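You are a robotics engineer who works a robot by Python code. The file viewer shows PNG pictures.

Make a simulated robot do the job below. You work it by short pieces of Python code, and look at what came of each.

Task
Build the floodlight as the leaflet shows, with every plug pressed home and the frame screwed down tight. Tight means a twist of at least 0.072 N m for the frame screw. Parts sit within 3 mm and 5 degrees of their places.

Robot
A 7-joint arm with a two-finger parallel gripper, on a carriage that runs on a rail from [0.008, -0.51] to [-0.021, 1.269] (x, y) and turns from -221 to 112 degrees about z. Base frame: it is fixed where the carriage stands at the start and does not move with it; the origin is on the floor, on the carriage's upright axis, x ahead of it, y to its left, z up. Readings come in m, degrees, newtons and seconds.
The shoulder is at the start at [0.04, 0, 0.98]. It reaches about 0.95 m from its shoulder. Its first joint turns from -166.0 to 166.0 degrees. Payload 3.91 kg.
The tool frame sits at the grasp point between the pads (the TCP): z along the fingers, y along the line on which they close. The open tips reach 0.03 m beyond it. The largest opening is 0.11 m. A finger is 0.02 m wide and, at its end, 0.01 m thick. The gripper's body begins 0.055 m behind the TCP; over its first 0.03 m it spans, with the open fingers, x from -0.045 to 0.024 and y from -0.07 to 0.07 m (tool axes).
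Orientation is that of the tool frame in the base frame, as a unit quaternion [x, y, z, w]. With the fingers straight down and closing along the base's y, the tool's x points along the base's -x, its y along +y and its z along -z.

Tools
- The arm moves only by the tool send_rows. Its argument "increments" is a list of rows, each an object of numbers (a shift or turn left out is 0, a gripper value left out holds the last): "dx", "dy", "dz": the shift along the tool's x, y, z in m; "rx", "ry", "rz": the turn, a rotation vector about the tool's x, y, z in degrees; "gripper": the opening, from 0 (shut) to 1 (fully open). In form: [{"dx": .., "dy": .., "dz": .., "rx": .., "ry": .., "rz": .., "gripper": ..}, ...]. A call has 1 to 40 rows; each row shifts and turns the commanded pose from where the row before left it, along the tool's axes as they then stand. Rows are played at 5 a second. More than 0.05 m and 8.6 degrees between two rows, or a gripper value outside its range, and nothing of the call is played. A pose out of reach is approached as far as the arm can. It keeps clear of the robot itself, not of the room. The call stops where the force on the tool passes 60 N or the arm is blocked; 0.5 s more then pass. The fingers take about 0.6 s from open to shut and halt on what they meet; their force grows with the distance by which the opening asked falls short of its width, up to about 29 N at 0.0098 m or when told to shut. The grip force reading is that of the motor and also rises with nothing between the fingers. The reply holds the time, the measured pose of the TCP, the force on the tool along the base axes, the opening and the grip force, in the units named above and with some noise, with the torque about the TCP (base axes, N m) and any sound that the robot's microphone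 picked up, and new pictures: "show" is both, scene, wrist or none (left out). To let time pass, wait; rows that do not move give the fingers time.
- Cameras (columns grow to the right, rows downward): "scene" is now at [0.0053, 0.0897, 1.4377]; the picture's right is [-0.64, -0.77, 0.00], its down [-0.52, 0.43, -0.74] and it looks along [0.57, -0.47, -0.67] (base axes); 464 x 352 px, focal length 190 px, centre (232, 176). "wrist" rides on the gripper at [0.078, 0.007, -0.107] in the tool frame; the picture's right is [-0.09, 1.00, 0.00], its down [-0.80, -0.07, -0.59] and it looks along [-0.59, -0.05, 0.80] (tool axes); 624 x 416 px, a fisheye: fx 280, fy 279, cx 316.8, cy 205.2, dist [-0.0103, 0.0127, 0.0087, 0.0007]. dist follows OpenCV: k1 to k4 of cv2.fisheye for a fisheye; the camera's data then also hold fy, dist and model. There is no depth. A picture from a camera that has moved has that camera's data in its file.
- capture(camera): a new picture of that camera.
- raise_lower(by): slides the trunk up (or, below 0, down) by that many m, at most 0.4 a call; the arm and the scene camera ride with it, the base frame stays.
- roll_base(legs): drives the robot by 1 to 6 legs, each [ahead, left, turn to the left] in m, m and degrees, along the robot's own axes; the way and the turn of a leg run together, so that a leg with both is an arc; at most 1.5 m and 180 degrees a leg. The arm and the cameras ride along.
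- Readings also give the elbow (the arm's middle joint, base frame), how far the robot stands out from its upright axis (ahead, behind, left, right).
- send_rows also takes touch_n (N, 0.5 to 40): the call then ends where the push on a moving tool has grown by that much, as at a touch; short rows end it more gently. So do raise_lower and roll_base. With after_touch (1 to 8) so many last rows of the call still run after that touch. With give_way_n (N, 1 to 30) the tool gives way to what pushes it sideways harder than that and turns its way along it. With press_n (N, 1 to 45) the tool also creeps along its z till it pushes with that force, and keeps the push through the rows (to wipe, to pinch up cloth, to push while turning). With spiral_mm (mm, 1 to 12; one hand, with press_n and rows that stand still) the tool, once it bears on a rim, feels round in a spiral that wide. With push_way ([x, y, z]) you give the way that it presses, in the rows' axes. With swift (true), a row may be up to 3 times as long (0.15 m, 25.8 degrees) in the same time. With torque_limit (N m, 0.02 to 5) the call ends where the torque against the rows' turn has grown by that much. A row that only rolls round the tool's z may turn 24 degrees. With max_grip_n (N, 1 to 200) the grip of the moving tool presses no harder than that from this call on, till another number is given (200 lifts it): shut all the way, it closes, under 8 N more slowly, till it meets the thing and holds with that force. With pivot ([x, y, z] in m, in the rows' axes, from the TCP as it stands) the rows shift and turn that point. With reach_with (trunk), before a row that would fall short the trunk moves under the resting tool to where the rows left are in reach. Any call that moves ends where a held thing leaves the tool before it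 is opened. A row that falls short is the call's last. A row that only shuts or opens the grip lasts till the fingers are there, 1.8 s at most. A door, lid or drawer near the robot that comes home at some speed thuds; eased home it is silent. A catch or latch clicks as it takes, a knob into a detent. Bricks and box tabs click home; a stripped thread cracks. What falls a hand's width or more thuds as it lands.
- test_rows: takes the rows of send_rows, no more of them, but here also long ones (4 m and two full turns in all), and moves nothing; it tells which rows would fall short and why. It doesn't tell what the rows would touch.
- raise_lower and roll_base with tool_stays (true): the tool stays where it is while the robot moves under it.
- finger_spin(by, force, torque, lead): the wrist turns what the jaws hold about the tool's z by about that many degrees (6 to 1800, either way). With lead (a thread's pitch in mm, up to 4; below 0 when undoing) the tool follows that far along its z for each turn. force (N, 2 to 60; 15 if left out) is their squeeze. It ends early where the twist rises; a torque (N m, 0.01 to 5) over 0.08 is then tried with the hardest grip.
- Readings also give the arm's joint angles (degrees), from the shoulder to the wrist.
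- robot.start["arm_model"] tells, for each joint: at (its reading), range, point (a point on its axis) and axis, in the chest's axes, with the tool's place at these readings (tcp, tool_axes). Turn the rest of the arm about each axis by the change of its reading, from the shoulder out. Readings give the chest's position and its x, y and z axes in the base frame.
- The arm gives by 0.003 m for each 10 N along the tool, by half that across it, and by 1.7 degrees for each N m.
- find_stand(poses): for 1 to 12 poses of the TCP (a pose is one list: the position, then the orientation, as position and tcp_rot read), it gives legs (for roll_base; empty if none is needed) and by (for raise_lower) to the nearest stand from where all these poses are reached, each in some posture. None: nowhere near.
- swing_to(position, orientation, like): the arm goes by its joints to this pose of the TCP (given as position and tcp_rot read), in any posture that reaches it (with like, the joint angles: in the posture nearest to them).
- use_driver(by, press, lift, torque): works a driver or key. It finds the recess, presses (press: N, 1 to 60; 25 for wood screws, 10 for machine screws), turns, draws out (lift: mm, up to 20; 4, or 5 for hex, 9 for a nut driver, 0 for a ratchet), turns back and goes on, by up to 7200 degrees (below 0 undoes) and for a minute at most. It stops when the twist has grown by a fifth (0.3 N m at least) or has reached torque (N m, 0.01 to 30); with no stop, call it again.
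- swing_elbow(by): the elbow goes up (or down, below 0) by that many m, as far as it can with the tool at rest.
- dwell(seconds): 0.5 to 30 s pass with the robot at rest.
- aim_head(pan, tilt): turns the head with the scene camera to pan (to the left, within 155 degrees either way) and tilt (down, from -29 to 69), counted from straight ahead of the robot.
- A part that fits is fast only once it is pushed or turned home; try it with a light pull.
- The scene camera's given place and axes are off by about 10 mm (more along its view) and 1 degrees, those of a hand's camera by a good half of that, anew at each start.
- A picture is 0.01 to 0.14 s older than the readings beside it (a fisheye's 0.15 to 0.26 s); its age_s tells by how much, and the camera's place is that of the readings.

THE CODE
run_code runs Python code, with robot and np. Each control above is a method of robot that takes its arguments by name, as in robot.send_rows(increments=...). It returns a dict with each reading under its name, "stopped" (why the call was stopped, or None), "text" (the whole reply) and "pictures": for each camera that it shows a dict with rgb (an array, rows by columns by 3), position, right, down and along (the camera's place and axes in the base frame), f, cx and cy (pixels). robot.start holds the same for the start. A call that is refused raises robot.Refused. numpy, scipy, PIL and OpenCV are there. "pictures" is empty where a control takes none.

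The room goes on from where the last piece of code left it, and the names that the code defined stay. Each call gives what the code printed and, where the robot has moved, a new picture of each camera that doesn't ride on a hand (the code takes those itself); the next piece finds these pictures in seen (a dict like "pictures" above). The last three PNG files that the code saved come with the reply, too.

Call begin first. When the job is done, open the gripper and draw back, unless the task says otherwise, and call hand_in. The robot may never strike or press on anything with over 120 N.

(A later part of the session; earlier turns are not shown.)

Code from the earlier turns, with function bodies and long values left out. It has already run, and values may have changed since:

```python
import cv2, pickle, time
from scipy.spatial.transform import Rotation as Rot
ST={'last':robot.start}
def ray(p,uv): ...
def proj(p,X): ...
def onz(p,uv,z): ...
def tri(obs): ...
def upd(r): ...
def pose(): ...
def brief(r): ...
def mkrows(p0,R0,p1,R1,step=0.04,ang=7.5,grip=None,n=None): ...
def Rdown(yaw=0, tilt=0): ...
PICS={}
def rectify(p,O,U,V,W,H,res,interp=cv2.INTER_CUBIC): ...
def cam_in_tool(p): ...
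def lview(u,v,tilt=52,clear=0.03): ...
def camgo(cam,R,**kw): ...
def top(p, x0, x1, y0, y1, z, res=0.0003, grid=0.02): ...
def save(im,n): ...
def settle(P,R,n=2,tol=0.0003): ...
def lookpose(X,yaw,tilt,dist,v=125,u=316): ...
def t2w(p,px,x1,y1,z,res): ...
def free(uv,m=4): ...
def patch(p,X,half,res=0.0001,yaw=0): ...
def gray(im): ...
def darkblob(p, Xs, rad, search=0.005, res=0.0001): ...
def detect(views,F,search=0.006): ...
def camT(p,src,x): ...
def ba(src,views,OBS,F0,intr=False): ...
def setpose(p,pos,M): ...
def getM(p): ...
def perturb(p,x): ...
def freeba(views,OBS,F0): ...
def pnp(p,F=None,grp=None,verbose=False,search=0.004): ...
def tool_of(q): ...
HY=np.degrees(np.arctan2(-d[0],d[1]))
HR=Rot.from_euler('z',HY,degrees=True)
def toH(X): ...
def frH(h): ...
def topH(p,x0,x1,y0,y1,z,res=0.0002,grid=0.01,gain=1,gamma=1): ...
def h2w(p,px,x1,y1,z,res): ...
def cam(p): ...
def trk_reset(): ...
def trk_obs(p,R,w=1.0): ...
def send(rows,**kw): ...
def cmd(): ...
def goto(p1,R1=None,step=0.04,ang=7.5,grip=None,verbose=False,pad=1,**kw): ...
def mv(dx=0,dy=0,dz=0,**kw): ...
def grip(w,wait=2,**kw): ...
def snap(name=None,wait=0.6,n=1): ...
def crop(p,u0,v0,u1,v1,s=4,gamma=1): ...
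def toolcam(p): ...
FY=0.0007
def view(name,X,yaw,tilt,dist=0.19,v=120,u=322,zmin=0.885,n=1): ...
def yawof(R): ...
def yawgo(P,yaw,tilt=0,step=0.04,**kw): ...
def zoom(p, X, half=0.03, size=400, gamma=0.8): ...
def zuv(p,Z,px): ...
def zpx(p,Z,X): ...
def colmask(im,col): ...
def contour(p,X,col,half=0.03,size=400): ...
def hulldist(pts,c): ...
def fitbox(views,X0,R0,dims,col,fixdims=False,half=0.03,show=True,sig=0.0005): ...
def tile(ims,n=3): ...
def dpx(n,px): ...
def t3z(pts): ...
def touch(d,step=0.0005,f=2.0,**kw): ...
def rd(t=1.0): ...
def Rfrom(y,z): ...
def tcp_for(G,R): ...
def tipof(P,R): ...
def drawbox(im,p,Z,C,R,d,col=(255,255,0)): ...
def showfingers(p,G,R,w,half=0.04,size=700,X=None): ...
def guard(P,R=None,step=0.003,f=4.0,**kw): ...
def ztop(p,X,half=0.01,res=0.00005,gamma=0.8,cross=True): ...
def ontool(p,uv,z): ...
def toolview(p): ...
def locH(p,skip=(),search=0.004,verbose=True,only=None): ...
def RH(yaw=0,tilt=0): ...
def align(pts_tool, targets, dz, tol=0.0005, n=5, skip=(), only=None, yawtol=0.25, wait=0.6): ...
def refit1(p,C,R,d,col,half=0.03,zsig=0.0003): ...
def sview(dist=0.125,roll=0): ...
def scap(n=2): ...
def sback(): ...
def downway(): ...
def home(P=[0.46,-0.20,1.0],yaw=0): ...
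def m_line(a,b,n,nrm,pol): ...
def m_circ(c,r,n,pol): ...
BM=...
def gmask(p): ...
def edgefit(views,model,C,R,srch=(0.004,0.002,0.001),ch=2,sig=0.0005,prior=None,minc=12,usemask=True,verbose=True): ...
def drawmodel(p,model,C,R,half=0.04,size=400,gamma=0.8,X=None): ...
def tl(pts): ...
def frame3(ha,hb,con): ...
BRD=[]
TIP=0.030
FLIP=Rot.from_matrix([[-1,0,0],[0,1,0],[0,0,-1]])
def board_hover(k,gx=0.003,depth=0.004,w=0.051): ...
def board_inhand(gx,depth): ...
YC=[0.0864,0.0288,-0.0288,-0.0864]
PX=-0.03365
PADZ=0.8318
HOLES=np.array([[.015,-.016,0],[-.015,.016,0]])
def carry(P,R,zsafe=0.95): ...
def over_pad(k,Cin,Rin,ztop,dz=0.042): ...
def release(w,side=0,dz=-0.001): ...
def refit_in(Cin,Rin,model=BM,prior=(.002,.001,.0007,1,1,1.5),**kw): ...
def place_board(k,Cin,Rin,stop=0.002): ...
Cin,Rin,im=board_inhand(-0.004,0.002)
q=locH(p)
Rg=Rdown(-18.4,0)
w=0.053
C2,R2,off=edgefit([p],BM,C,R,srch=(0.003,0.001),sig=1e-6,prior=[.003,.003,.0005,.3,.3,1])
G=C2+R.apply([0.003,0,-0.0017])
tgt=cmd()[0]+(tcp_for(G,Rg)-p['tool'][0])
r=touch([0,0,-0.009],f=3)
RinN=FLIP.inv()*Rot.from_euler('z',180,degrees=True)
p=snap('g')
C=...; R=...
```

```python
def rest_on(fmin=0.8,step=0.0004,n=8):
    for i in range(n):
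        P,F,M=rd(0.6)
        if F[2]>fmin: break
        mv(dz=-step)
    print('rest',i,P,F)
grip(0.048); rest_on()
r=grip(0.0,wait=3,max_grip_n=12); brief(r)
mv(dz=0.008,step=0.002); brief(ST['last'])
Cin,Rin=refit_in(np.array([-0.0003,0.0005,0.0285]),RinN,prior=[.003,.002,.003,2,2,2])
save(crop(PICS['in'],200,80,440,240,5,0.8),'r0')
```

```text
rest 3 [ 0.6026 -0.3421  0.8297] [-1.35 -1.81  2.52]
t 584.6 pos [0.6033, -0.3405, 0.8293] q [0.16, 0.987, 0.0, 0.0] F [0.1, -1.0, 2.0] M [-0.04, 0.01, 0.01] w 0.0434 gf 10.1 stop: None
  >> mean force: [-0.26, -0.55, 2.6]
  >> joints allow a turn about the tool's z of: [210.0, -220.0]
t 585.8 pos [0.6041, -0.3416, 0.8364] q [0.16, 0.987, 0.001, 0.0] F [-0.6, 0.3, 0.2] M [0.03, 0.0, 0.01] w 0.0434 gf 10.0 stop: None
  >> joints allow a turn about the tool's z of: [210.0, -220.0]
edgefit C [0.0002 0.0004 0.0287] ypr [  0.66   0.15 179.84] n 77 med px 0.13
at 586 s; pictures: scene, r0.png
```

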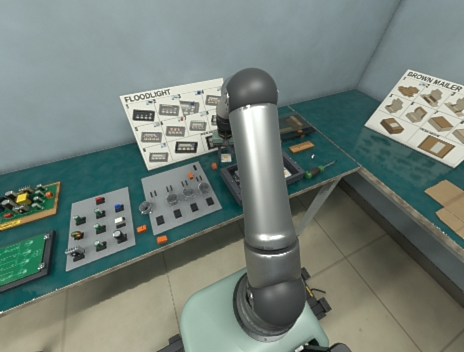

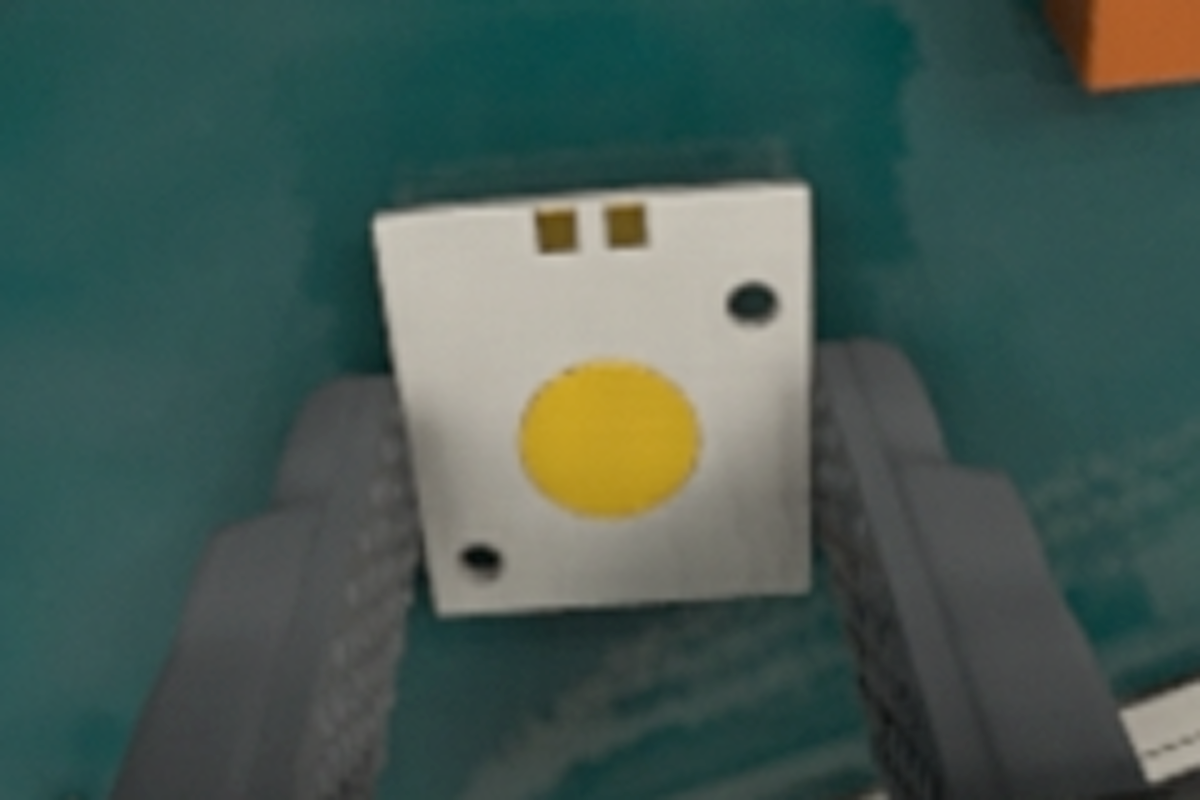

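```python
mv(dz=0.04,step=0.01); goto([0.56,-0.36,0.93],Rdown(-60,0),step=0.015,ang=5); goto([0.47,-0.42,0.95],Rdown(-150,0),step=0.015,ang=5)
print(ST['last']['joint angles'])
out=place_board(2,Cin,RinN); print(ST['last']['joint angles'])
```

```text
[-1.6, 20.7, -34.5, 107.2, 13.9, 56.0, 112.3]
edgefit C [0.0003 0.0004 0.0284] ypr [   0.98    0.49 -179.93] n 69 med px 0.16
locH [0, 1, 2, 3, 5, 6, 7, 8] rms px 0.15 [ 0.53 -0.48 -0.05] [-0.12  0.12  0.1 ]
  err mm [ 0.28 -1.43 -5.26] yaw 0.91
locH [0, 1, 2, 3, 5, 6, 7, 8] rms px 0.07 [ 0.46 -0.47  0.38] [-0.1   0.07  0.1 ]
  err mm [-0.46 -0.09 -1.12] yaw 0.01
locH [0, 1, 2, 3, 5, 6, 8] rms px 0.12 [ 0.49 -0.28 -0.13] [-0.12  0.1   0.1 ]
  err mm [-0.13 -0.14  0.89] yaw 0.02
t 606.5 pos [0.3941, -0.4579, 0.8643] q [0.999, 0.036, 0.001, 0.0] F [-0.9, 0.2, -1.3] M [-0.06, 0.02, 0.0] w 0.0434 gf 10.2 stop: stopped in row 17: the force on the tool changed by as much as was asked; the commanded pose now lies on the row's line, as far along as the tool got
  >> joints allow a turn about the tool's z of: [90.0, -360.0]
  >> stopped in row 17: the force on the tool changed by as much as was asked; the commanded pose now lies on the row's line, as far along as the tool got
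(array([ 0.3942, -0.4581,  0.8642]), array([-1.91,  0.51, -0.04]), array([ 0.01,  0.13, -0.01]))
locH [0, 1, 2, 3, 5] rms px 0.08 [ 0.61 -0.02  0.54] [-0.08  0.09  0.04]
[[0.6926 0.0606 3.2865]
 [0.7615 0.1243 3.0656]]
[3.7, 24.6, -37.8, 120.3, 22.5, 42.1, 121.3]
at 608 s; pictures: scene, r1.png
```

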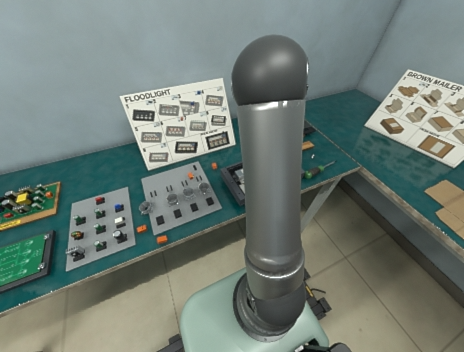

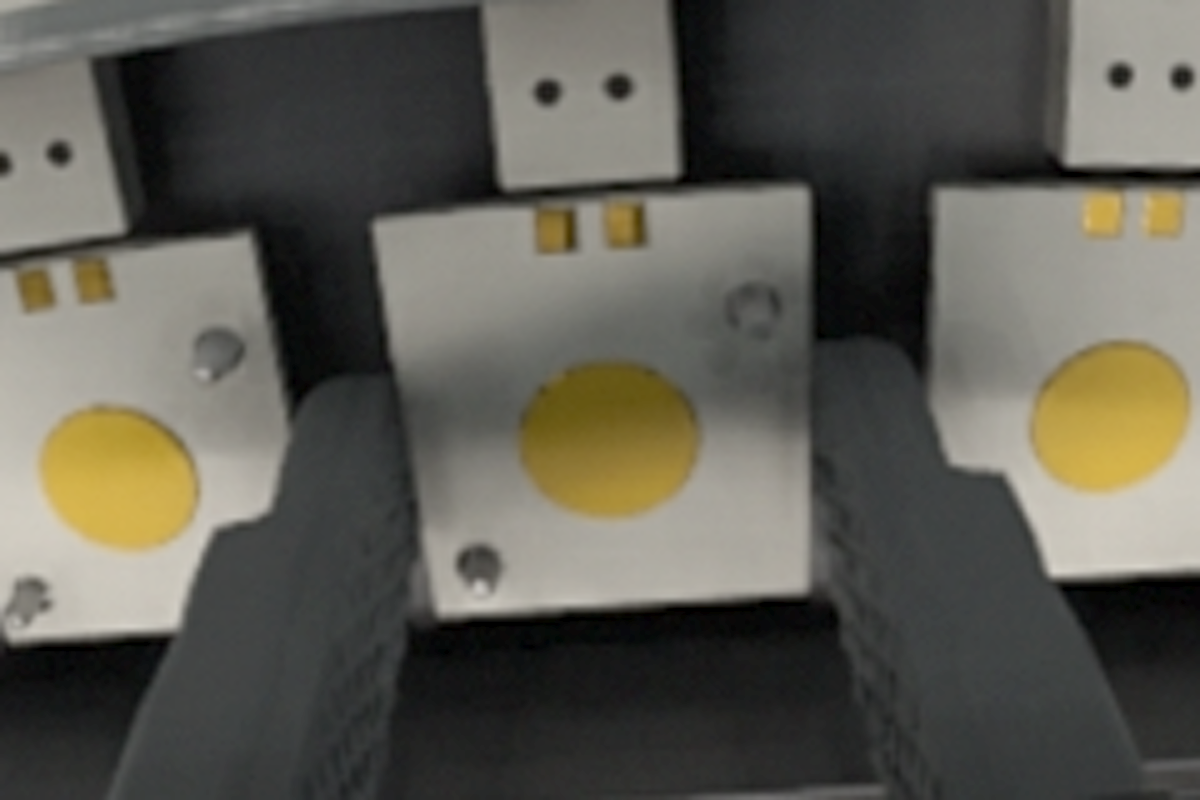

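```python
mv(dx=-0.0005,dz=-0.001)
release(0.048,0,-0.0005); mv(dz=0.02); grip(0.11,wait=0)
V=[]
for yaw,tilt,oy in [(-176,0,0),(-90,10,0.02),(0,-10,0),(90,10,-0.02)]:
    p=view('k',frH([-0.025,oy,0.833]),HY+yaw,tilt,0.23,zmin=0.93); V.append(locH(p))
BRDH=[]
for k in range(4):
    C,R,off=edgefit(V,BM,frH([PX,YC[k],PADZ+0.0016]),HR,srch=(0.002,0.001),sig=0.0001); print(toH(C)*1000); BRDH.append((C,R))
save(topH(V[2],-0.075,0.075,-0.13,0.13,0.8335,0.0002,gamma=0.8),'r0')
```

```text
t 609.8 pos [0.3945, -0.457, 0.8639] q [0.999, 0.035, 0.001, 0.0] F [-0.4, -0.3, -0.5] M [0.02, 0.02, 0.01] w 0.049 gf 0.0 stop: None
  >> mean force: [0.16, -0.1, 0.24]
  >> joints allow a turn about the tool's z of: [90.0, -360.0]
locH [0, 1, 2, 3, 5, 6, 7, 8] rms px 0.07 [ 0.92 -0.55 -0.9 ] [-0.13  0.03  0.06]
locH [0, 1, 2] rms px 0.06 [-0.8  -1.23  0.45] [-0.06 -0.01  0.26]
locH [1, 2, 3, 5, 6] rms px 0.08 [-0.26 -1.67  0.15] [0.1  0.   0.09]
locH [1, 2, 3] rms px 0.03 [ 0.81 -1.43  0.02] [-0.   -0.    0.16]
edgefit C [ 0.3867 -0.3431  0.8346] ypr [ 3.28 -0.13 -0.41] n 359 med px 0.09
[-34.3827  86.9678 834.5954]
edgefit C [ 0.3908 -0.4006  0.8347] ypr [ 3.31 -0.11 -0.35] n 368 med px 0.10
[-33.5856  29.3392 834.7494]
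edgefit C [ 0.3946 -0.4586  0.8347] ypr [ 3.29 -0.02 -0.03] n 366 med px 0.11
[-33.0291 -28.7823 834.6914]
edgefit C [ 0.3969 -0.5171  0.8345] ypr [ 3.27  0.04 -0.37] n 355 med px 0.10
[-34.056  -87.2761 834.5279]
at 626 s; pictures: scene, r0.png
```

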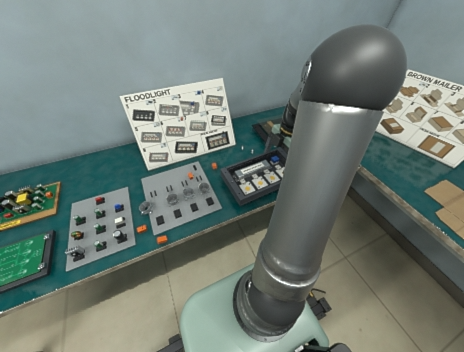

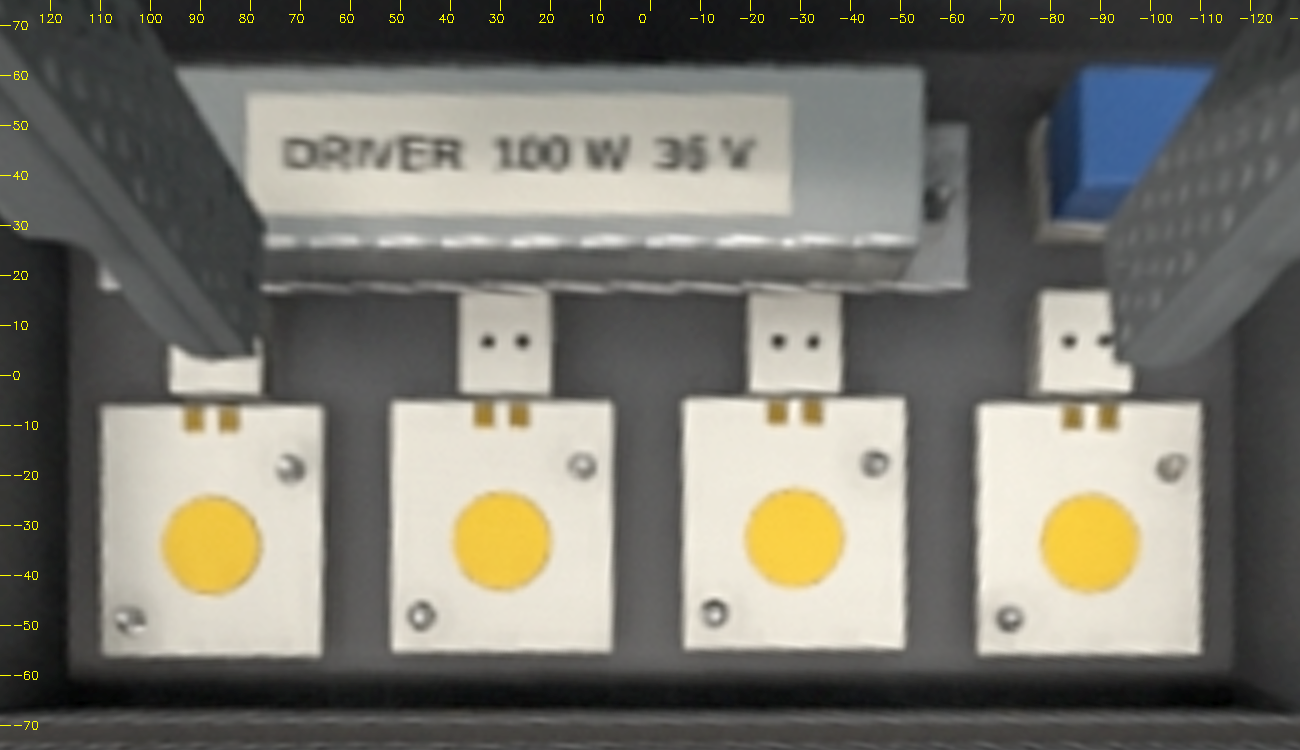

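```python
mv(dz=0.03); home([0.46,-0.20,0.98],20)
RC=np.array([0.462,-0.128,0.812]); RD4=np.array([0.462,0.035,0.81])
for i,(yaw,tilt,d) in enumerate([(70,10,0.23),(0,15,0.23),(0,-12,0.21),(-70,10,0.23),(-130,5,0.23)]):
    view('R%d'%i,RC,yaw,tilt,d,zmin=0.91)
for i,(yaw,tilt,d) in enumerate([(-90,10,0.2),(0,-12,0.2),(0,15,0.2),(80,12,0.2),(130,12,0.2)]):
    view('S%d'%i,RD4,yaw,tilt,d,zmin=0.91)
save(tile([zoom(PICS['R%d'%i],RC,0.095,600,0.9)[0] for i in range(5)],3),'r0')
save(tile([zoom(PICS['S%d'%i],RD4,0.04,500,0.9)[0] for i in range(5)],3),'r1')
```

```text
[1.2, 8.6, 2.8, 114.7, -0.6, 56.6, -17.0] [0.4599, -0.1989, 0.9802] None
at 657 s; pictures: scene, r0.png, r1.png
```

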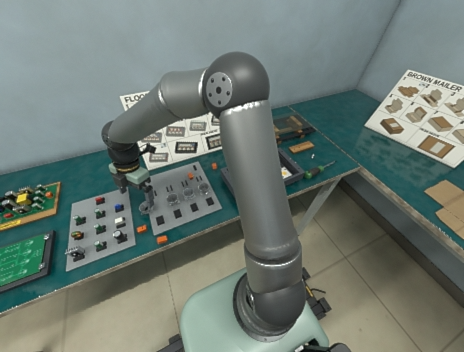

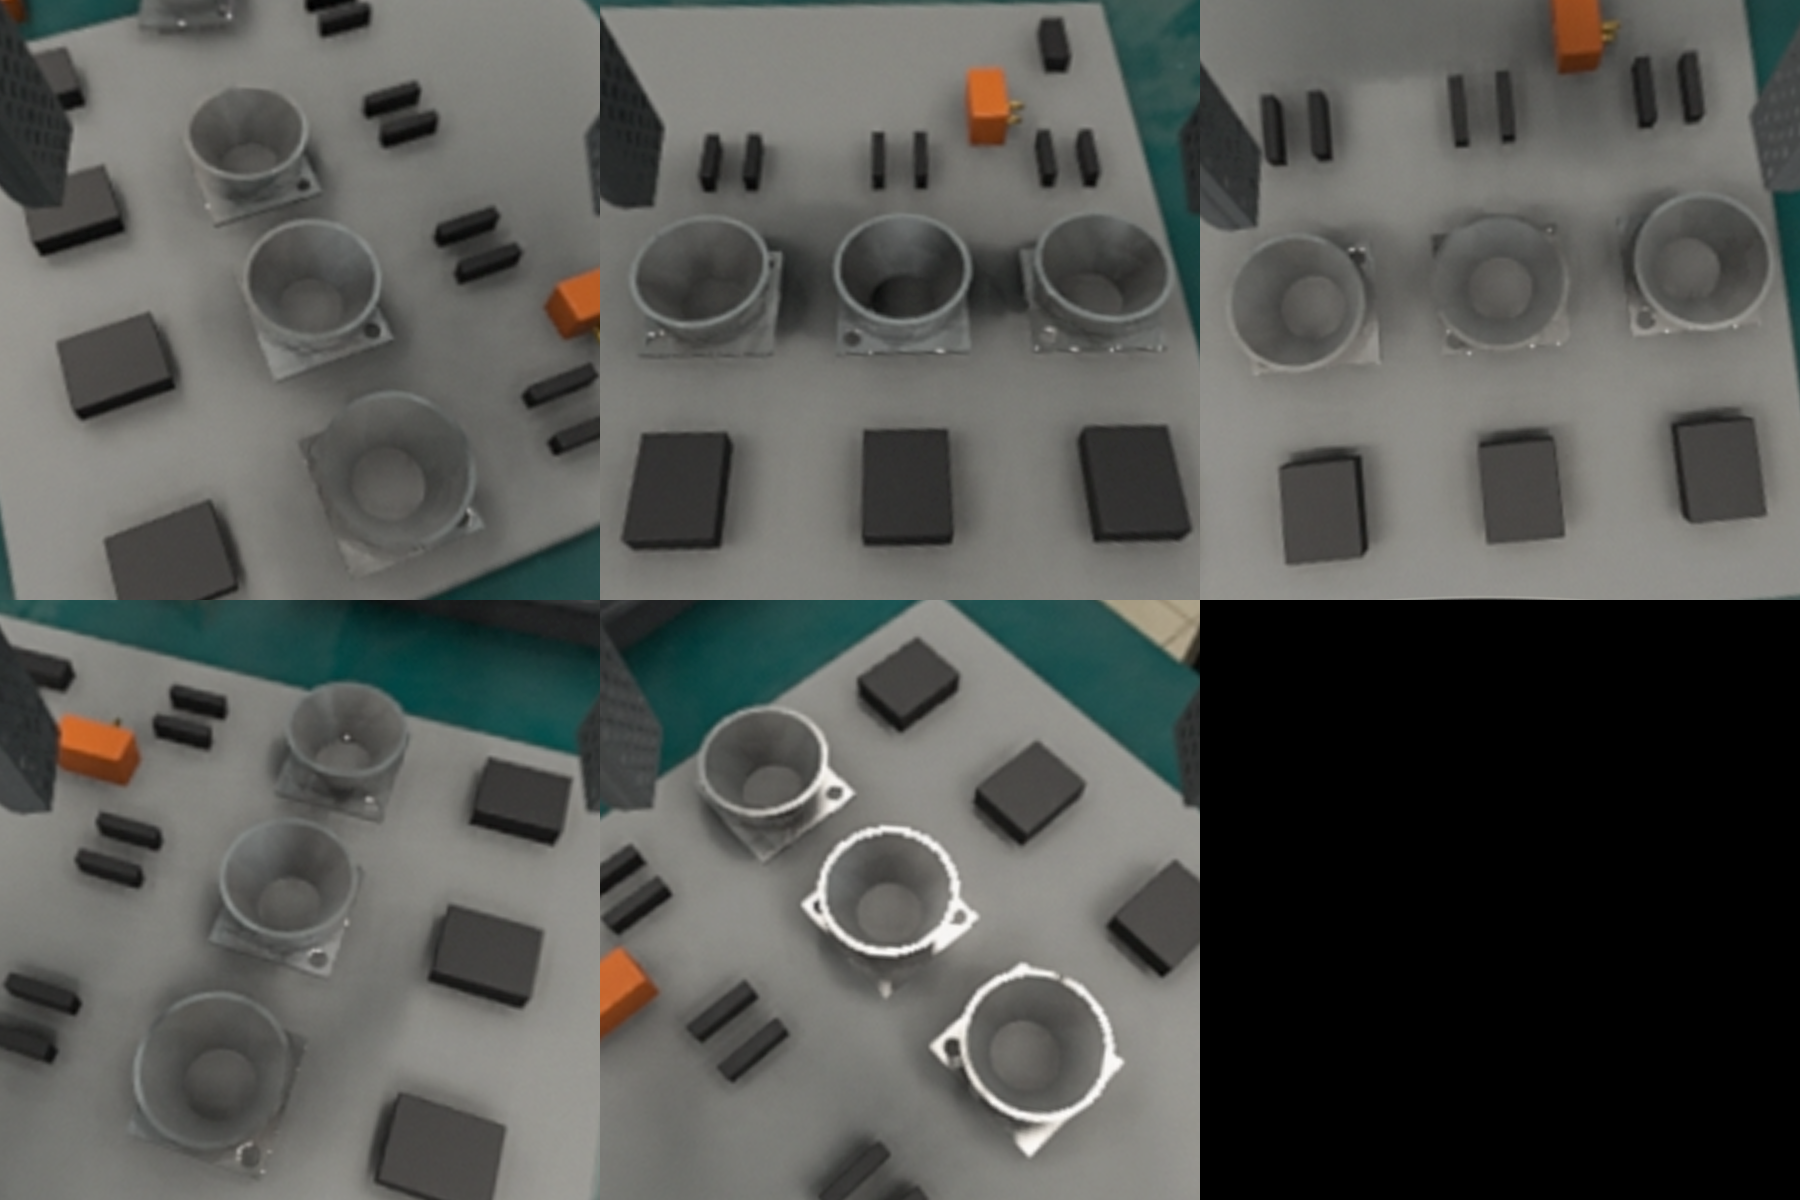

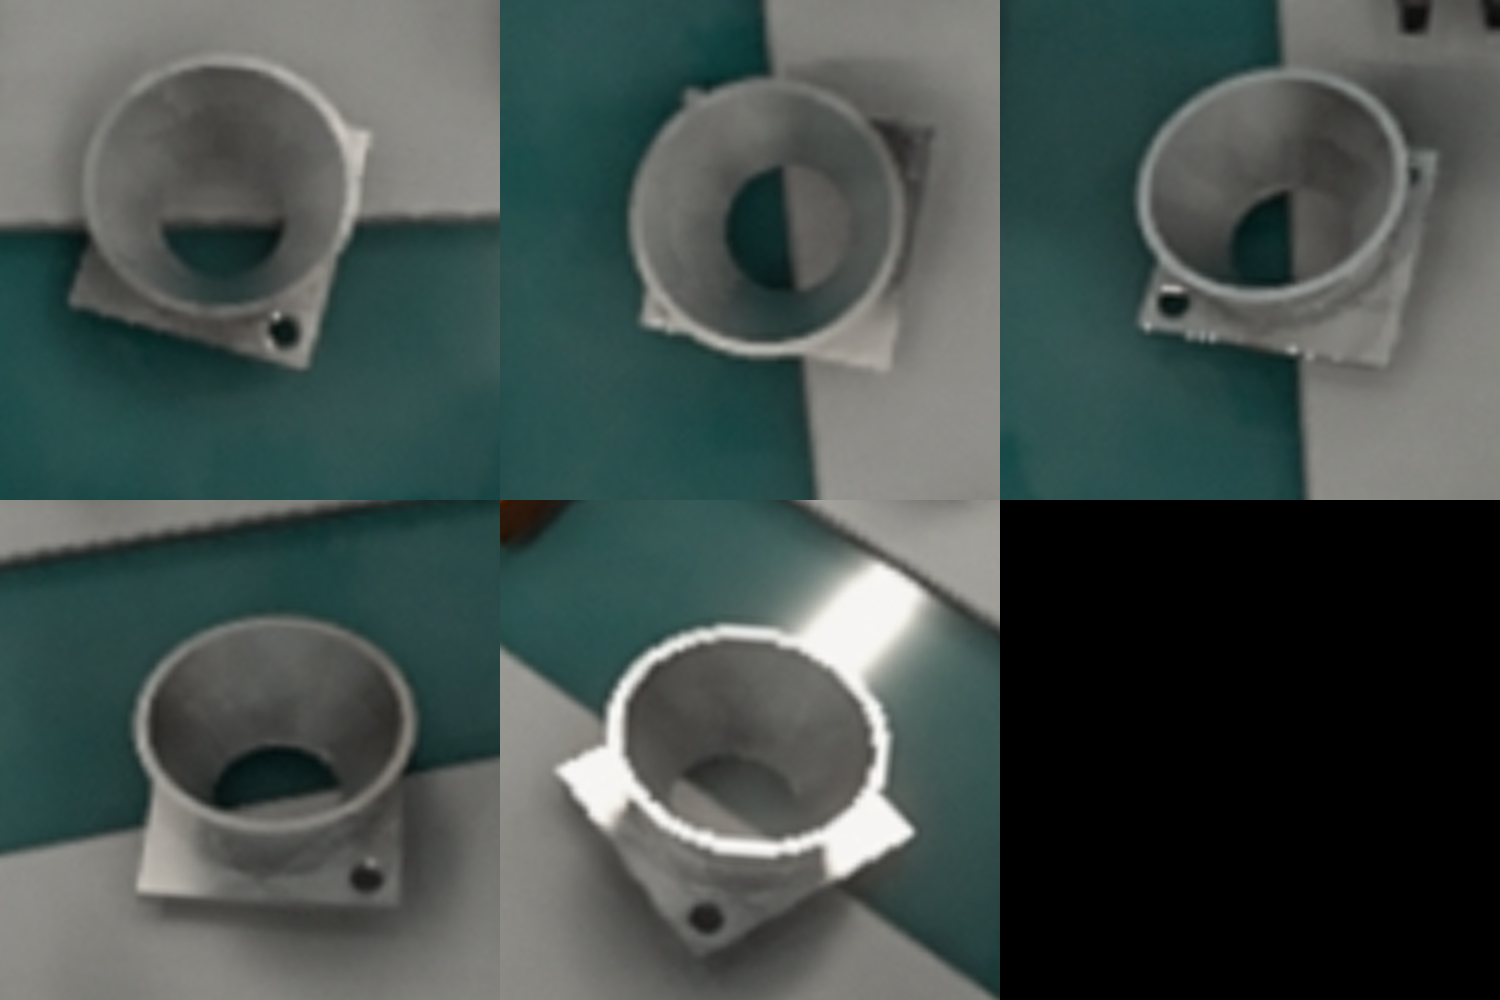

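```python
Rv=[PICS['R%d'%i] for i in range(5)]; Sv=[PICS['S%d'%i] for i in range(5)]
zr=[zoom(p,RC,0.095,600)[1] for p in Rv]; zs=[zoom(p,RD4,0.04,500)[1] for p in Sv]
def tz(V,Zs,pts): 
    X,e=tri([(V[i],zuv(V[i],Zs[i],px)) for i,px in pts]); print(X,np.round(e,1).tolist()); return X
print('middle: hole fl, hole br, corner fl, corner fr, corner br, corner bl')
tz(Rv,zr,[(1,(251,338)),(3,(318,359)),(4,(359,315))]); tz(Rv,zr,[(0,(372,331)),(4,(220,306))])
tz(Rv,zr,[(1,(238,353)),(3,(331,374)),(4,(377,315))]); tz(Rv,zr,[(0,(277,376)),(1,(370,351)),(2,(366,345))]); tz(Rv,zr,[(0,(393,339)),(4,(201,304))]); tz(Rv,zr,[(3,(211,341)),(2,(232,236))])
print('rim centres'); 
rims=[tz(Rv,zr,[(0,(396,470)),(1,(503,267)),(2,(501,260)),(3,(348,130)),(4,(164,161))]),
tz(Rv,zr,[(0,(312,280)),(1,(302,268)),(2,(300,281)),(3,(289,279)),(4,(288,290))]),
tz(Rv,zr,[(0,(247,135)),(1,(100,273)),(2,(96,302)),(3,(212,469)),(4,(438,443))]),
tz(Sv,zs,[(0,(220,184)),(1,(266,216)),(2,(273,185)),(3,(276,224)),(4,(249,240))])]
print('fourth holes'); h1=tz(Sv,zs,[(0,(284,332)),(2,(172,301))]); h2=tz(Sv,zs,[(3,(367,377)),(4,(206,417))])
c1=tz(Sv,zs,[(0,(309,367)),(1,(141,323)),(2,(137,326))]); c2=tz(Sv,zs,[(1,(389,370)),(2,(387,364)),(3,(137,392)),(4,(56,270))]); c3=tz(Sv,zs,[(1,(433,127)),(2,(437,152)),(3,(400,402)),(4,(200,455))]); c4=tz(Sv,zs,[(0,(69,302)),(1,(189,89)),(4,(414,331))])
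for r_ in (0.019,0.020,0.021):
    C,R,off=edgefit(Rv,np.vstack([m_circ([0,0,0],r_,40,1)]),rims[1],Rot.identity(),srch=(0.0015,0.001),ch=None,minc=5,prior=[.01,.01,.01,.1,.1,.1])
```

```text
middle: hole fl, hole br, corner fl, corner fr, corner br, corner bl
[ 0.4503 -0.1127  0.8082] [[0.1, 0.0], [-0.4, 0.4], [-0.1, -0.5]]
[ 0.4811 -0.1442  0.8076] [[-0.9, -0.0], [-0.8, 0.2]]
[ 0.4453 -0.1092  0.8076] [[-0.3, 0.1], [0.1, 0.0], [-0.3, -0.1]]
[ 0.4466 -0.1487  0.8076] [[0.7, -0.8], [1.4, 0.4], [-0.9, 0.5]]
[ 0.4858 -0.1489  0.8079] [[-0.3, -0.0], [-0.3, 0.1]]
[ 0.485  -0.1075  0.8064] [[0.5, 0.1], [-0.1, -0.5]]
rim centres
[ 0.4671 -0.1901  0.8233] [[-0.1, 0.4], [0.3, 0.1], [-1.2, -1.1], [0.5, 0.2], [-0.1, -0.6]]
[ 0.4659 -0.1285  0.8235] [[-0.3, 0.1], [0.1, -0.2], [-0.2, -0.8], [0.3, 0.9], [-0.4, -0.6]]
[ 0.4646 -0.0668  0.8229] [[-0.1, 0.5], [-0.1, 0.1], [-0.2, -0.8], [-0.7, 0.2], [0.4, -0.9]]
[0.4656 0.0313 0.8239] [[-1.4, -0.8], [-1.3, 0.2], [-0.2, 0.4], [-0.5, 0.0], [-0.9, 0.6]]
fourth holes
[0.4563 0.0473 0.8044] [[-0.5, -0.5], [-0.5, 0.5]]
[0.4751 0.0088 0.8121] [[-0.4, -0.6], [-0.2, 0.7]]
[0.4522 0.0532 0.8039] [[-0.8, -0.6], [-0.6, 0.2], [0.1, 0.6]]
[0.4409 0.014  0.8105] [[-0.9, -0.2], [-0.7, -0.6], [-0.5, -0.2], [-1.5, 1.0]]
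[0.4788 0.004  0.8127] [[-0.6, -0.3], [-0.1, -0.0], [-0.1, -0.4], [-1.0, 0.7]]
[0.4903 0.0424 0.8057] [[-1.0, -0.2], [-0.6, 0.5], [-0.7, 0.2]]
edgefit C [ 0.4659 -0.1286  0.8245] ypr [-0.   -0.01  0.  ] n 179 med px 0.08
edgefit C [ 0.467  -0.1288  0.8203] ypr [-0.    0.09  0.03] n 182 med px 0.37
edgefit C [ 0.4665 -0.1281  0.8211] ypr [-0.    0.   -0.01] n 125 med px 0.27
at 657 s; pictures: none, as the robot has not moved
```

```python
RIMZ=0.0175
RIM=np.vstack([m_circ([0,0,RIMZ],0.019,40,1)])
REF=[(np.array([r[0],r[1],0.8065]),Rot.from_euler('z',1.15,degrees=True)) for r in rims[:3]]
for k in range(3):
    C,R,off=edgefit(Rv,RIM,REF[k][0],REF[k][1],srch=(0.0015,0.001),ch=None,minc=5,prior=[.01,.01,.01,.1,.1,.01]); REF[k]=(C,REF[k][1])
def ref_pick(k,w=0.051,depth=0.002,yawadd=0):
    C,R=REF[k]; Rg=R*Rot.from_euler('z',yawadd,degrees=True)*FLIP; G=C+R.apply([0,0,-depth])
    grip(w,wait=0); carry(tcp_for(G,Rg)-Rg.apply([0,0,0.03]),Rg,0.94)
    p=snap('pre'); C2,R2,off=edgefit([p],RIM,C,R,srch=(0.003,0.001),ch=None,minc=5,sig=1e-6,prior=[.003,.003,.0004,.1,.1,.01])
    print('shift',(C2-C)*1000)
    G=C2+R.apply([0,0,-depth]); im,Z=showfingers(p,G,Rg,w,0.05)
    for u in zpx(p,Z,C2+R.apply(RIM[:,:3])): cv2.circle(im,(int(u[0]),int(u[1])),1,(255,0,0),-1)
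    return cmd()[0]+(tcp_for(G,Rg)-p['tool'][0]),Rg,im
goto([0.46,-0.05,0.96],Rdown(60,0))
tgt,Rg,im=ref_pick(0); save(im,'r0')
guard(tgt+[0,0,0.006]); r=guard(tgt,step=0.001,f=3)
r=grip(0.0,wait=3,max_grip_n=15); brief(r)
mv(dz=0.01,step=0.002); mv(dz=0.04,step=0.015)
p=snap('in'); save(crop(p,200,80,440,240,5,0.8),'r1')
```

```text
edgefit C [ 0.4672 -0.19    0.8075] ypr [ 1.15 -0.01  0.03] n 166 med px 0.07
edgefit C [ 0.4659 -0.1285  0.8071] ypr [ 1.15 -0.01  0.01] n 179 med px 0.08
edgefit C [ 0.4647 -0.0671  0.8075] ypr [ 1.15  0.02 -0.03] n 184 med px 0.08
edgefit C [ 0.4663 -0.1895  0.8075] ypr [ 1.15  0.   -0.  ] n 35 med px 0.07
shift [-0.8956  0.4896 -0.0185]
t 671.1 pos [0.4685, -0.1906, 0.8362] q [-0.01, 1.0, 0.0, 0.001] F [0.0, -0.7, 0.0] M [0.0, -0.01, -0.01] w 0.0414 gf 13.0 stop: None
  >> mean force: [-0.01, -0.24, 0.45]
  >> joints allow a turn about the tool's z of: [230.0, -230.0]
at 674 s; pictures: scene, r0.png, r1.png
```

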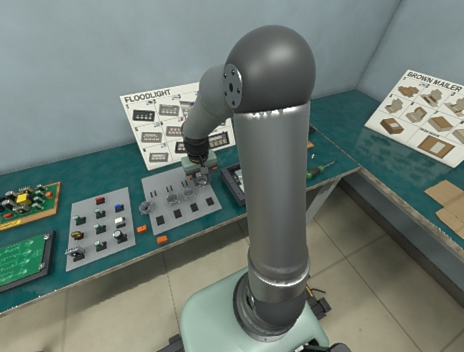

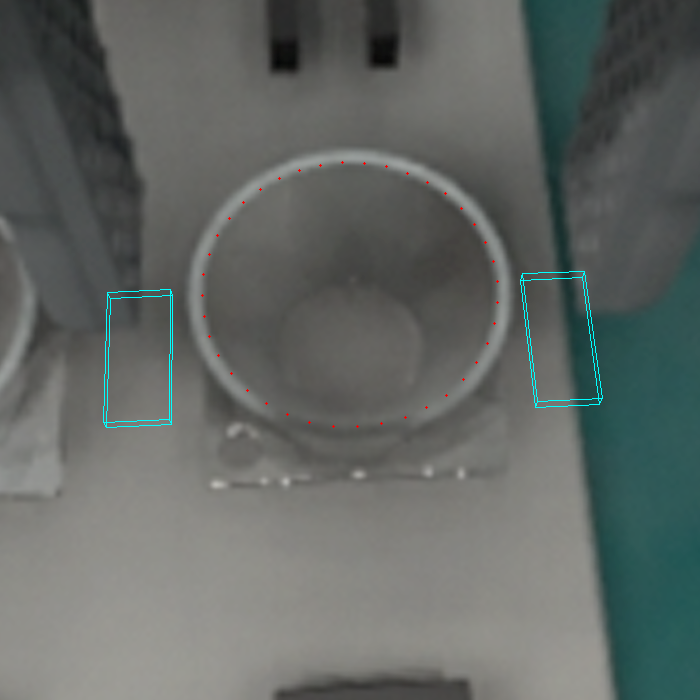

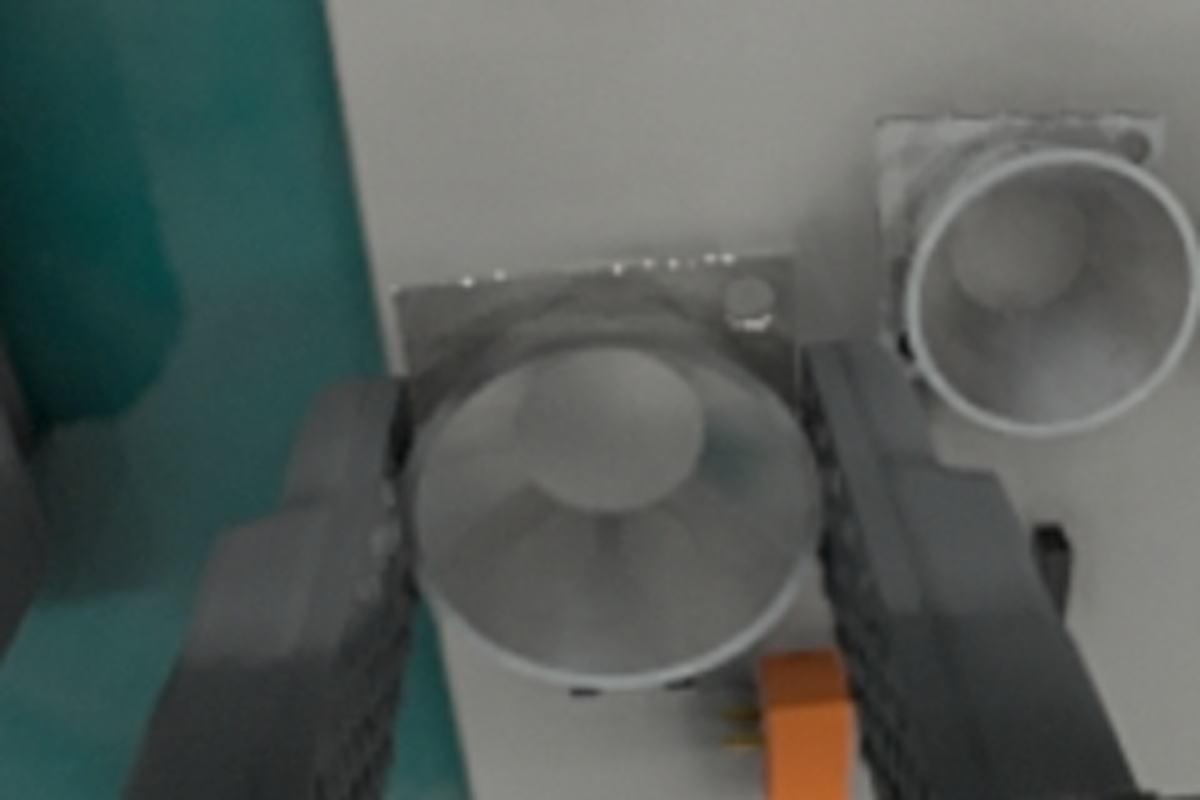

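```python
p=PICS['in']
for uv in [(395,291),(795,257),(749,300)]: print(ontool(p,np.array(uv)/5+[200,80],0.029)*1000)
def arc(c,r,a0,a1,n,pol):
    a=np.radians(np.linspace(a0,a1,n)); N=np.c_[np.cos(a),np.sin(a),0*a]
    return np.c_[np.array(c)+r*N,N,np.full(n,pol)]
RMI=np.vstack([m_line([-.0195,-.0205,0],[-.0195,.0205,0],14,[-1,0,0],0),m_line([-.0195,-.0205,0],[-.011,-.0205,0],4,[0,-1,0],0),m_line([-.0195,.0205,0],[-.011,.0205,0],4,[0,1,0],0),
   arc([0,0,RIMZ],0.019,-55,55,14,1),arc([0,0,RIMZ],0.0208,-55,55,14,0),arc([-.015,.016,0],0.0025,100,260,6,0)])
Cin=np.array([0.0,0.0005,0.029]); Rin=FLIP.inv()
Cin,Rin=refit_in(Cin,Rin,RMI,prior=[.002,.001,.0007,1.5,.3,1.5],ch=None,minc=6); im1=drawmodel(toolcam(PICS['in']),RMI,Cin,Rin,0.035,600)[::-1,::-1]
RZ=0.8346+0.0035
pts,T=over_pad(3,Cin,FLIP.inv(),RZ,0.04)
Cin,Rin=refit_in(Cin,FLIP.inv(),RMI,prior=[.002,.001,.0007,1.5,.3,1.5],ch=None,minc=6); im2=drawmodel(toolcam(PICS['in']),RMI,Cin,Rin,0.035,600)[::-1,::-1]
save(np.hstack([im1,im2]),'r0')
```

```text
[ 20.0455 -20.1375  29.    ]
[20.0628 21.1645 29.    ]
[15.5476 16.2234 29.    ]
edgefit C [0.001  0.0004 0.0279] ypr [179.74   0.03 180.  ] n 53 med px 0.10
edgefit C [0.002  0.0004 0.0267] ypr [179.83   0.1  179.78] n 56 med px 0.11
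at 680 s; pictures: scene, r0.png
```

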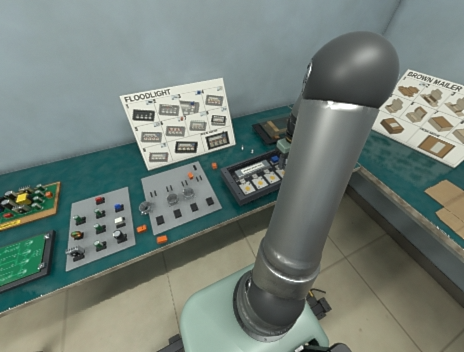

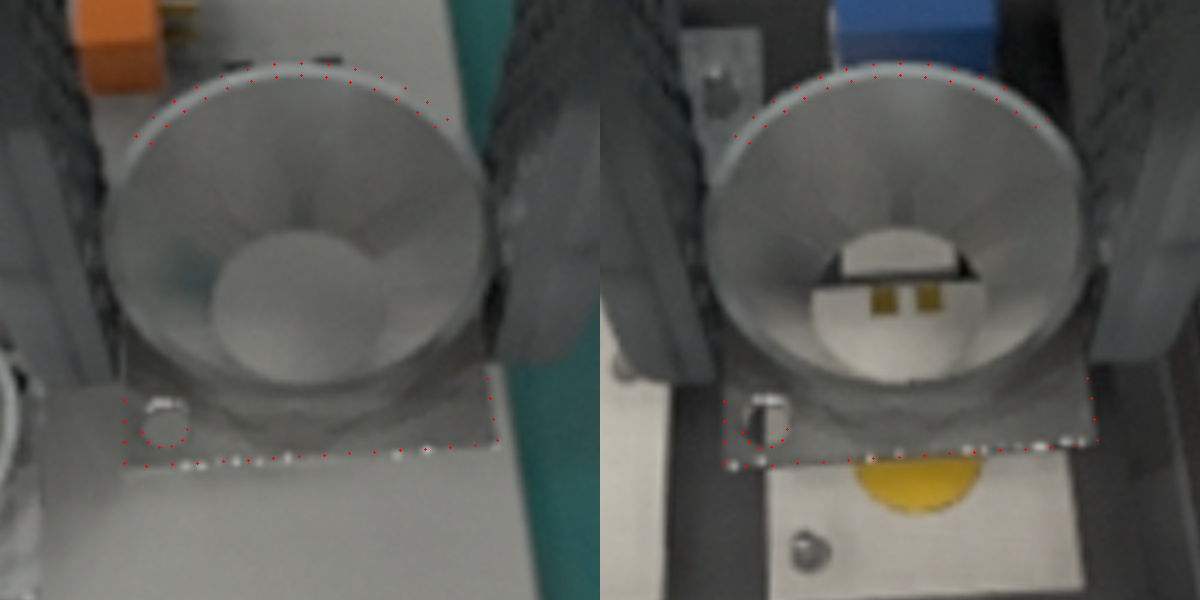

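```python
RZ=0.8391
def place_ref(k,Cin,Rin,first=True):
    pts=Cin+Rin.apply(HOLES); T=frH(np.array([PX,YC[k],RZ])+HOLES)
    q,e=align(pts,T,0.036,tol=0.0008,yawtol=0.5)
    r=guard(cmd()[0]-[0,0,0.023],step=0.002,f=3)
    if r['stopped']: return None
    q,e=align(pts,T,0.013,tol=0.0005,yawtol=0.5)
    r=touch([0,0,-0.0155+e[2]],step=0.0006,f=3); brief(r); print(rd(0.6))
    p=snap('h'); q=locH(p); P,R=q['tool']; print((toH(P+R.apply(pts))-toH(T))*1000)
    save(crop(q,200,80,440,240,5,0.7),'r1'); return pts,T
Cin=np.array([0.0009,0.00035,0.0282]); Rin=FLIP.inv()
out=place_ref(3,Cin,Rin)
```

```text
locH [0, 1, 5, 6, 7] rms px 0.04 [ 0.05 -0.32  0.03] [ 0.02 -0.    0.13]
  err mm [-2.09 -1.59 -2.99] yaw -0.12
locH [0, 1, 5, 6, 7] rms px 0.06 [-0.6  -0.71 -0.07] [ 0.02 -0.01  0.16]
  err mm [ 0.14  0.62 -1.  ] yaw -0.15
locH [0, 1, 5] rms px 0.05 [-0.9  -0.89 -0.2 ] [0.01 0.01 0.13]
  err mm [ 1.55  1.57 -0.81] yaw -0.11
locH [0, 1, 5] rms px 0.02 [-1.11 -1.23  0.65] [ 0.02 -0.02  0.14]
  err mm [-0.36  0.32  0.17] yaw -0.12
t 691.9 pos [0.3995, -0.5147, 0.8658] q [-0.028, 1.0, -0.001, -0.002] F [-0.3, -0.7, 0.5] M [0.06, 0.01, -0.01] w 0.0414 gf 13.3 stop: stopped in row 26: the force on the tool changed by as much as was asked; the commanded pose now lies on the row's line, as far along as the tool got
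  >> joints allow a turn about the tool's z of: [270.0, -180.0]
  >> stopped in row 26: the force on the tool changed by as much as was asked; the commanded pose now lies on the row's line, as far along as the tool got
(array([ 0.3995, -0.5148,  0.8658]), array([-0.11, -0.09,  0.25]), array([-0.01,  0.03, -0.03]))
locH [0, 1, 3, 5] rms px 0.05 [-1.26 -1.53 -0.15] [ 0.01 -0.08  0.1 ]
[[-0.1626  0.0372 -0.8037]
 [-0.2184 -0.0153 -0.7546]]
at 693 s; pictures: scene, r1.png
```

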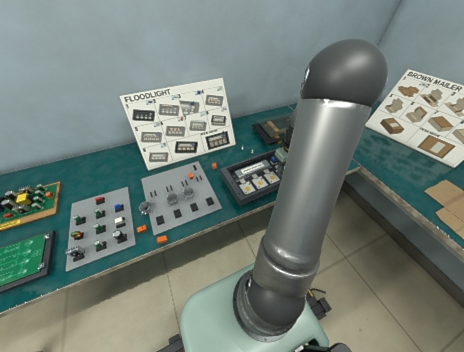

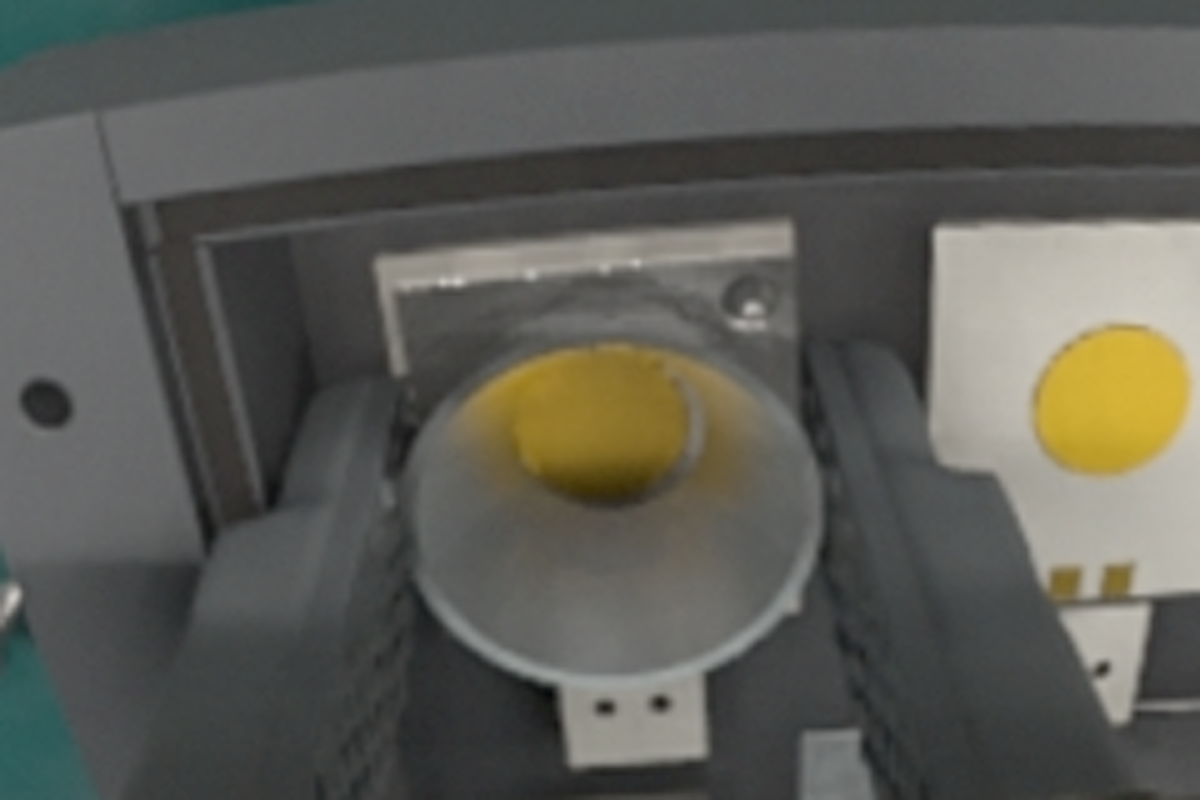

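```python
def seat(d=0.002):
    r=mv(dz=-d,step=0.001); brief(r); print('seat',rd(0.5)); r=mv(dz=d*0.8,step=0.001)
seat()
release(0.0455,0.0003,0)
p=snap('h'); q=locH(p); save(crop(q,100,0,540,260,3,0.7),'r0')
def ref_grab(k,yawadd=0,w=0.051,depth=0.0028):
    tgt,Rg,im=ref_pick(k,w,depth,yawadd)
    guard(tgt+[0,0,0.006]); r=guard(tgt,step=0.001,f=3)
    r=grip(0.0,wait=3,max_grip_n=15); brief(r)
    pg=snap('g'); Pg,Rq=pg['tool']; C0=Rq.inv().apply(REF[k][0]-Pg); print('by pick',C0*1000)
    mv(dz=0.01,step=0.002); mv(dz=0.04,step=0.015)
    Cin,Rin=refit_in(np.array([C0[0],0.0004,C0[2]]),FLIP.inv(),RMI,prior=[.003,.001,.0003,1.5,.3,1.0],ch=None,minc=6)
    return Cin,Rin,drawmodel(toolcam(PICS['in']),RMI,Cin,Rin,0.035,600)[::-1,::-1]
Cin,Rin,im=ref_grab(1); save(im,'r1')
```

```text
t 693.8 pos [0.3988, -0.5161, 0.8653] q [-0.029, 1.0, -0.001, -0.002] F [-0.3, -0.4, 5.0] M [0.13, -0.11, 0.03] w 0.0414 gf 13.6 stop: None
  >> joints allow a turn about the tool's z of: [270.0, -180.0]
seat (array([ 0.3988, -0.5161,  0.8653]), array([-0.68,  0.03,  5.59]), array([ 0.11, -0.04,  0.04]))
t 696.2 pos [0.3988, -0.5158, 0.8654] q [-0.029, 1.0, -0.002, -0.002] F [0.6, 1.5, 0.1] M [0.02, 0.02, 0.03] w 0.045 gf 0.0 stop: None
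  >> mean force: [0.11, 1.37, 0.11]
  >> joints allow a turn about the tool's z of: [270.0, -180.0]
locH [0, 1, 3, 5, 6, 7] rms px 0.07 [-0.94 -0.73  0.02] [ 0.01 -0.04  0.03]
edgefit C [ 0.4652 -0.1277  0.8076] ypr [ 1.15 -0.01  0.  ] n 33 med px 0.09
shift [-0.67    0.8414  0.4991]
TOUCH: stopped in row 6: the force on the tool changed by as much as was asked; the commanded pose now lies on the row's line, as far along as the tool got [0.4663, -0.1292, 0.8352] [-0.6, 0.2, 1.3]
t 711.1 pos [0.4662, -0.1293, 0.8355] q [-0.01, 1.0, 0.002, -0.002] F [0.1, 0.1, -0.5] M [0.0, -0.03, 0.04] w 0.0414 gf 14.1 stop: None
  >> mean force: [-0.09, -0.08, 0.42]
  >> joints allow a turn about the tool's z of: [220.0, -240.0]
by pick [ 0.2355  0.8649 28.2299]
edgefit C [0.0011 0.0005 0.0279] ypr [-179.82    0.   -179.63] n 56 med px 0.14
at 715 s; pictures: scene, r0.png, r1.png
```

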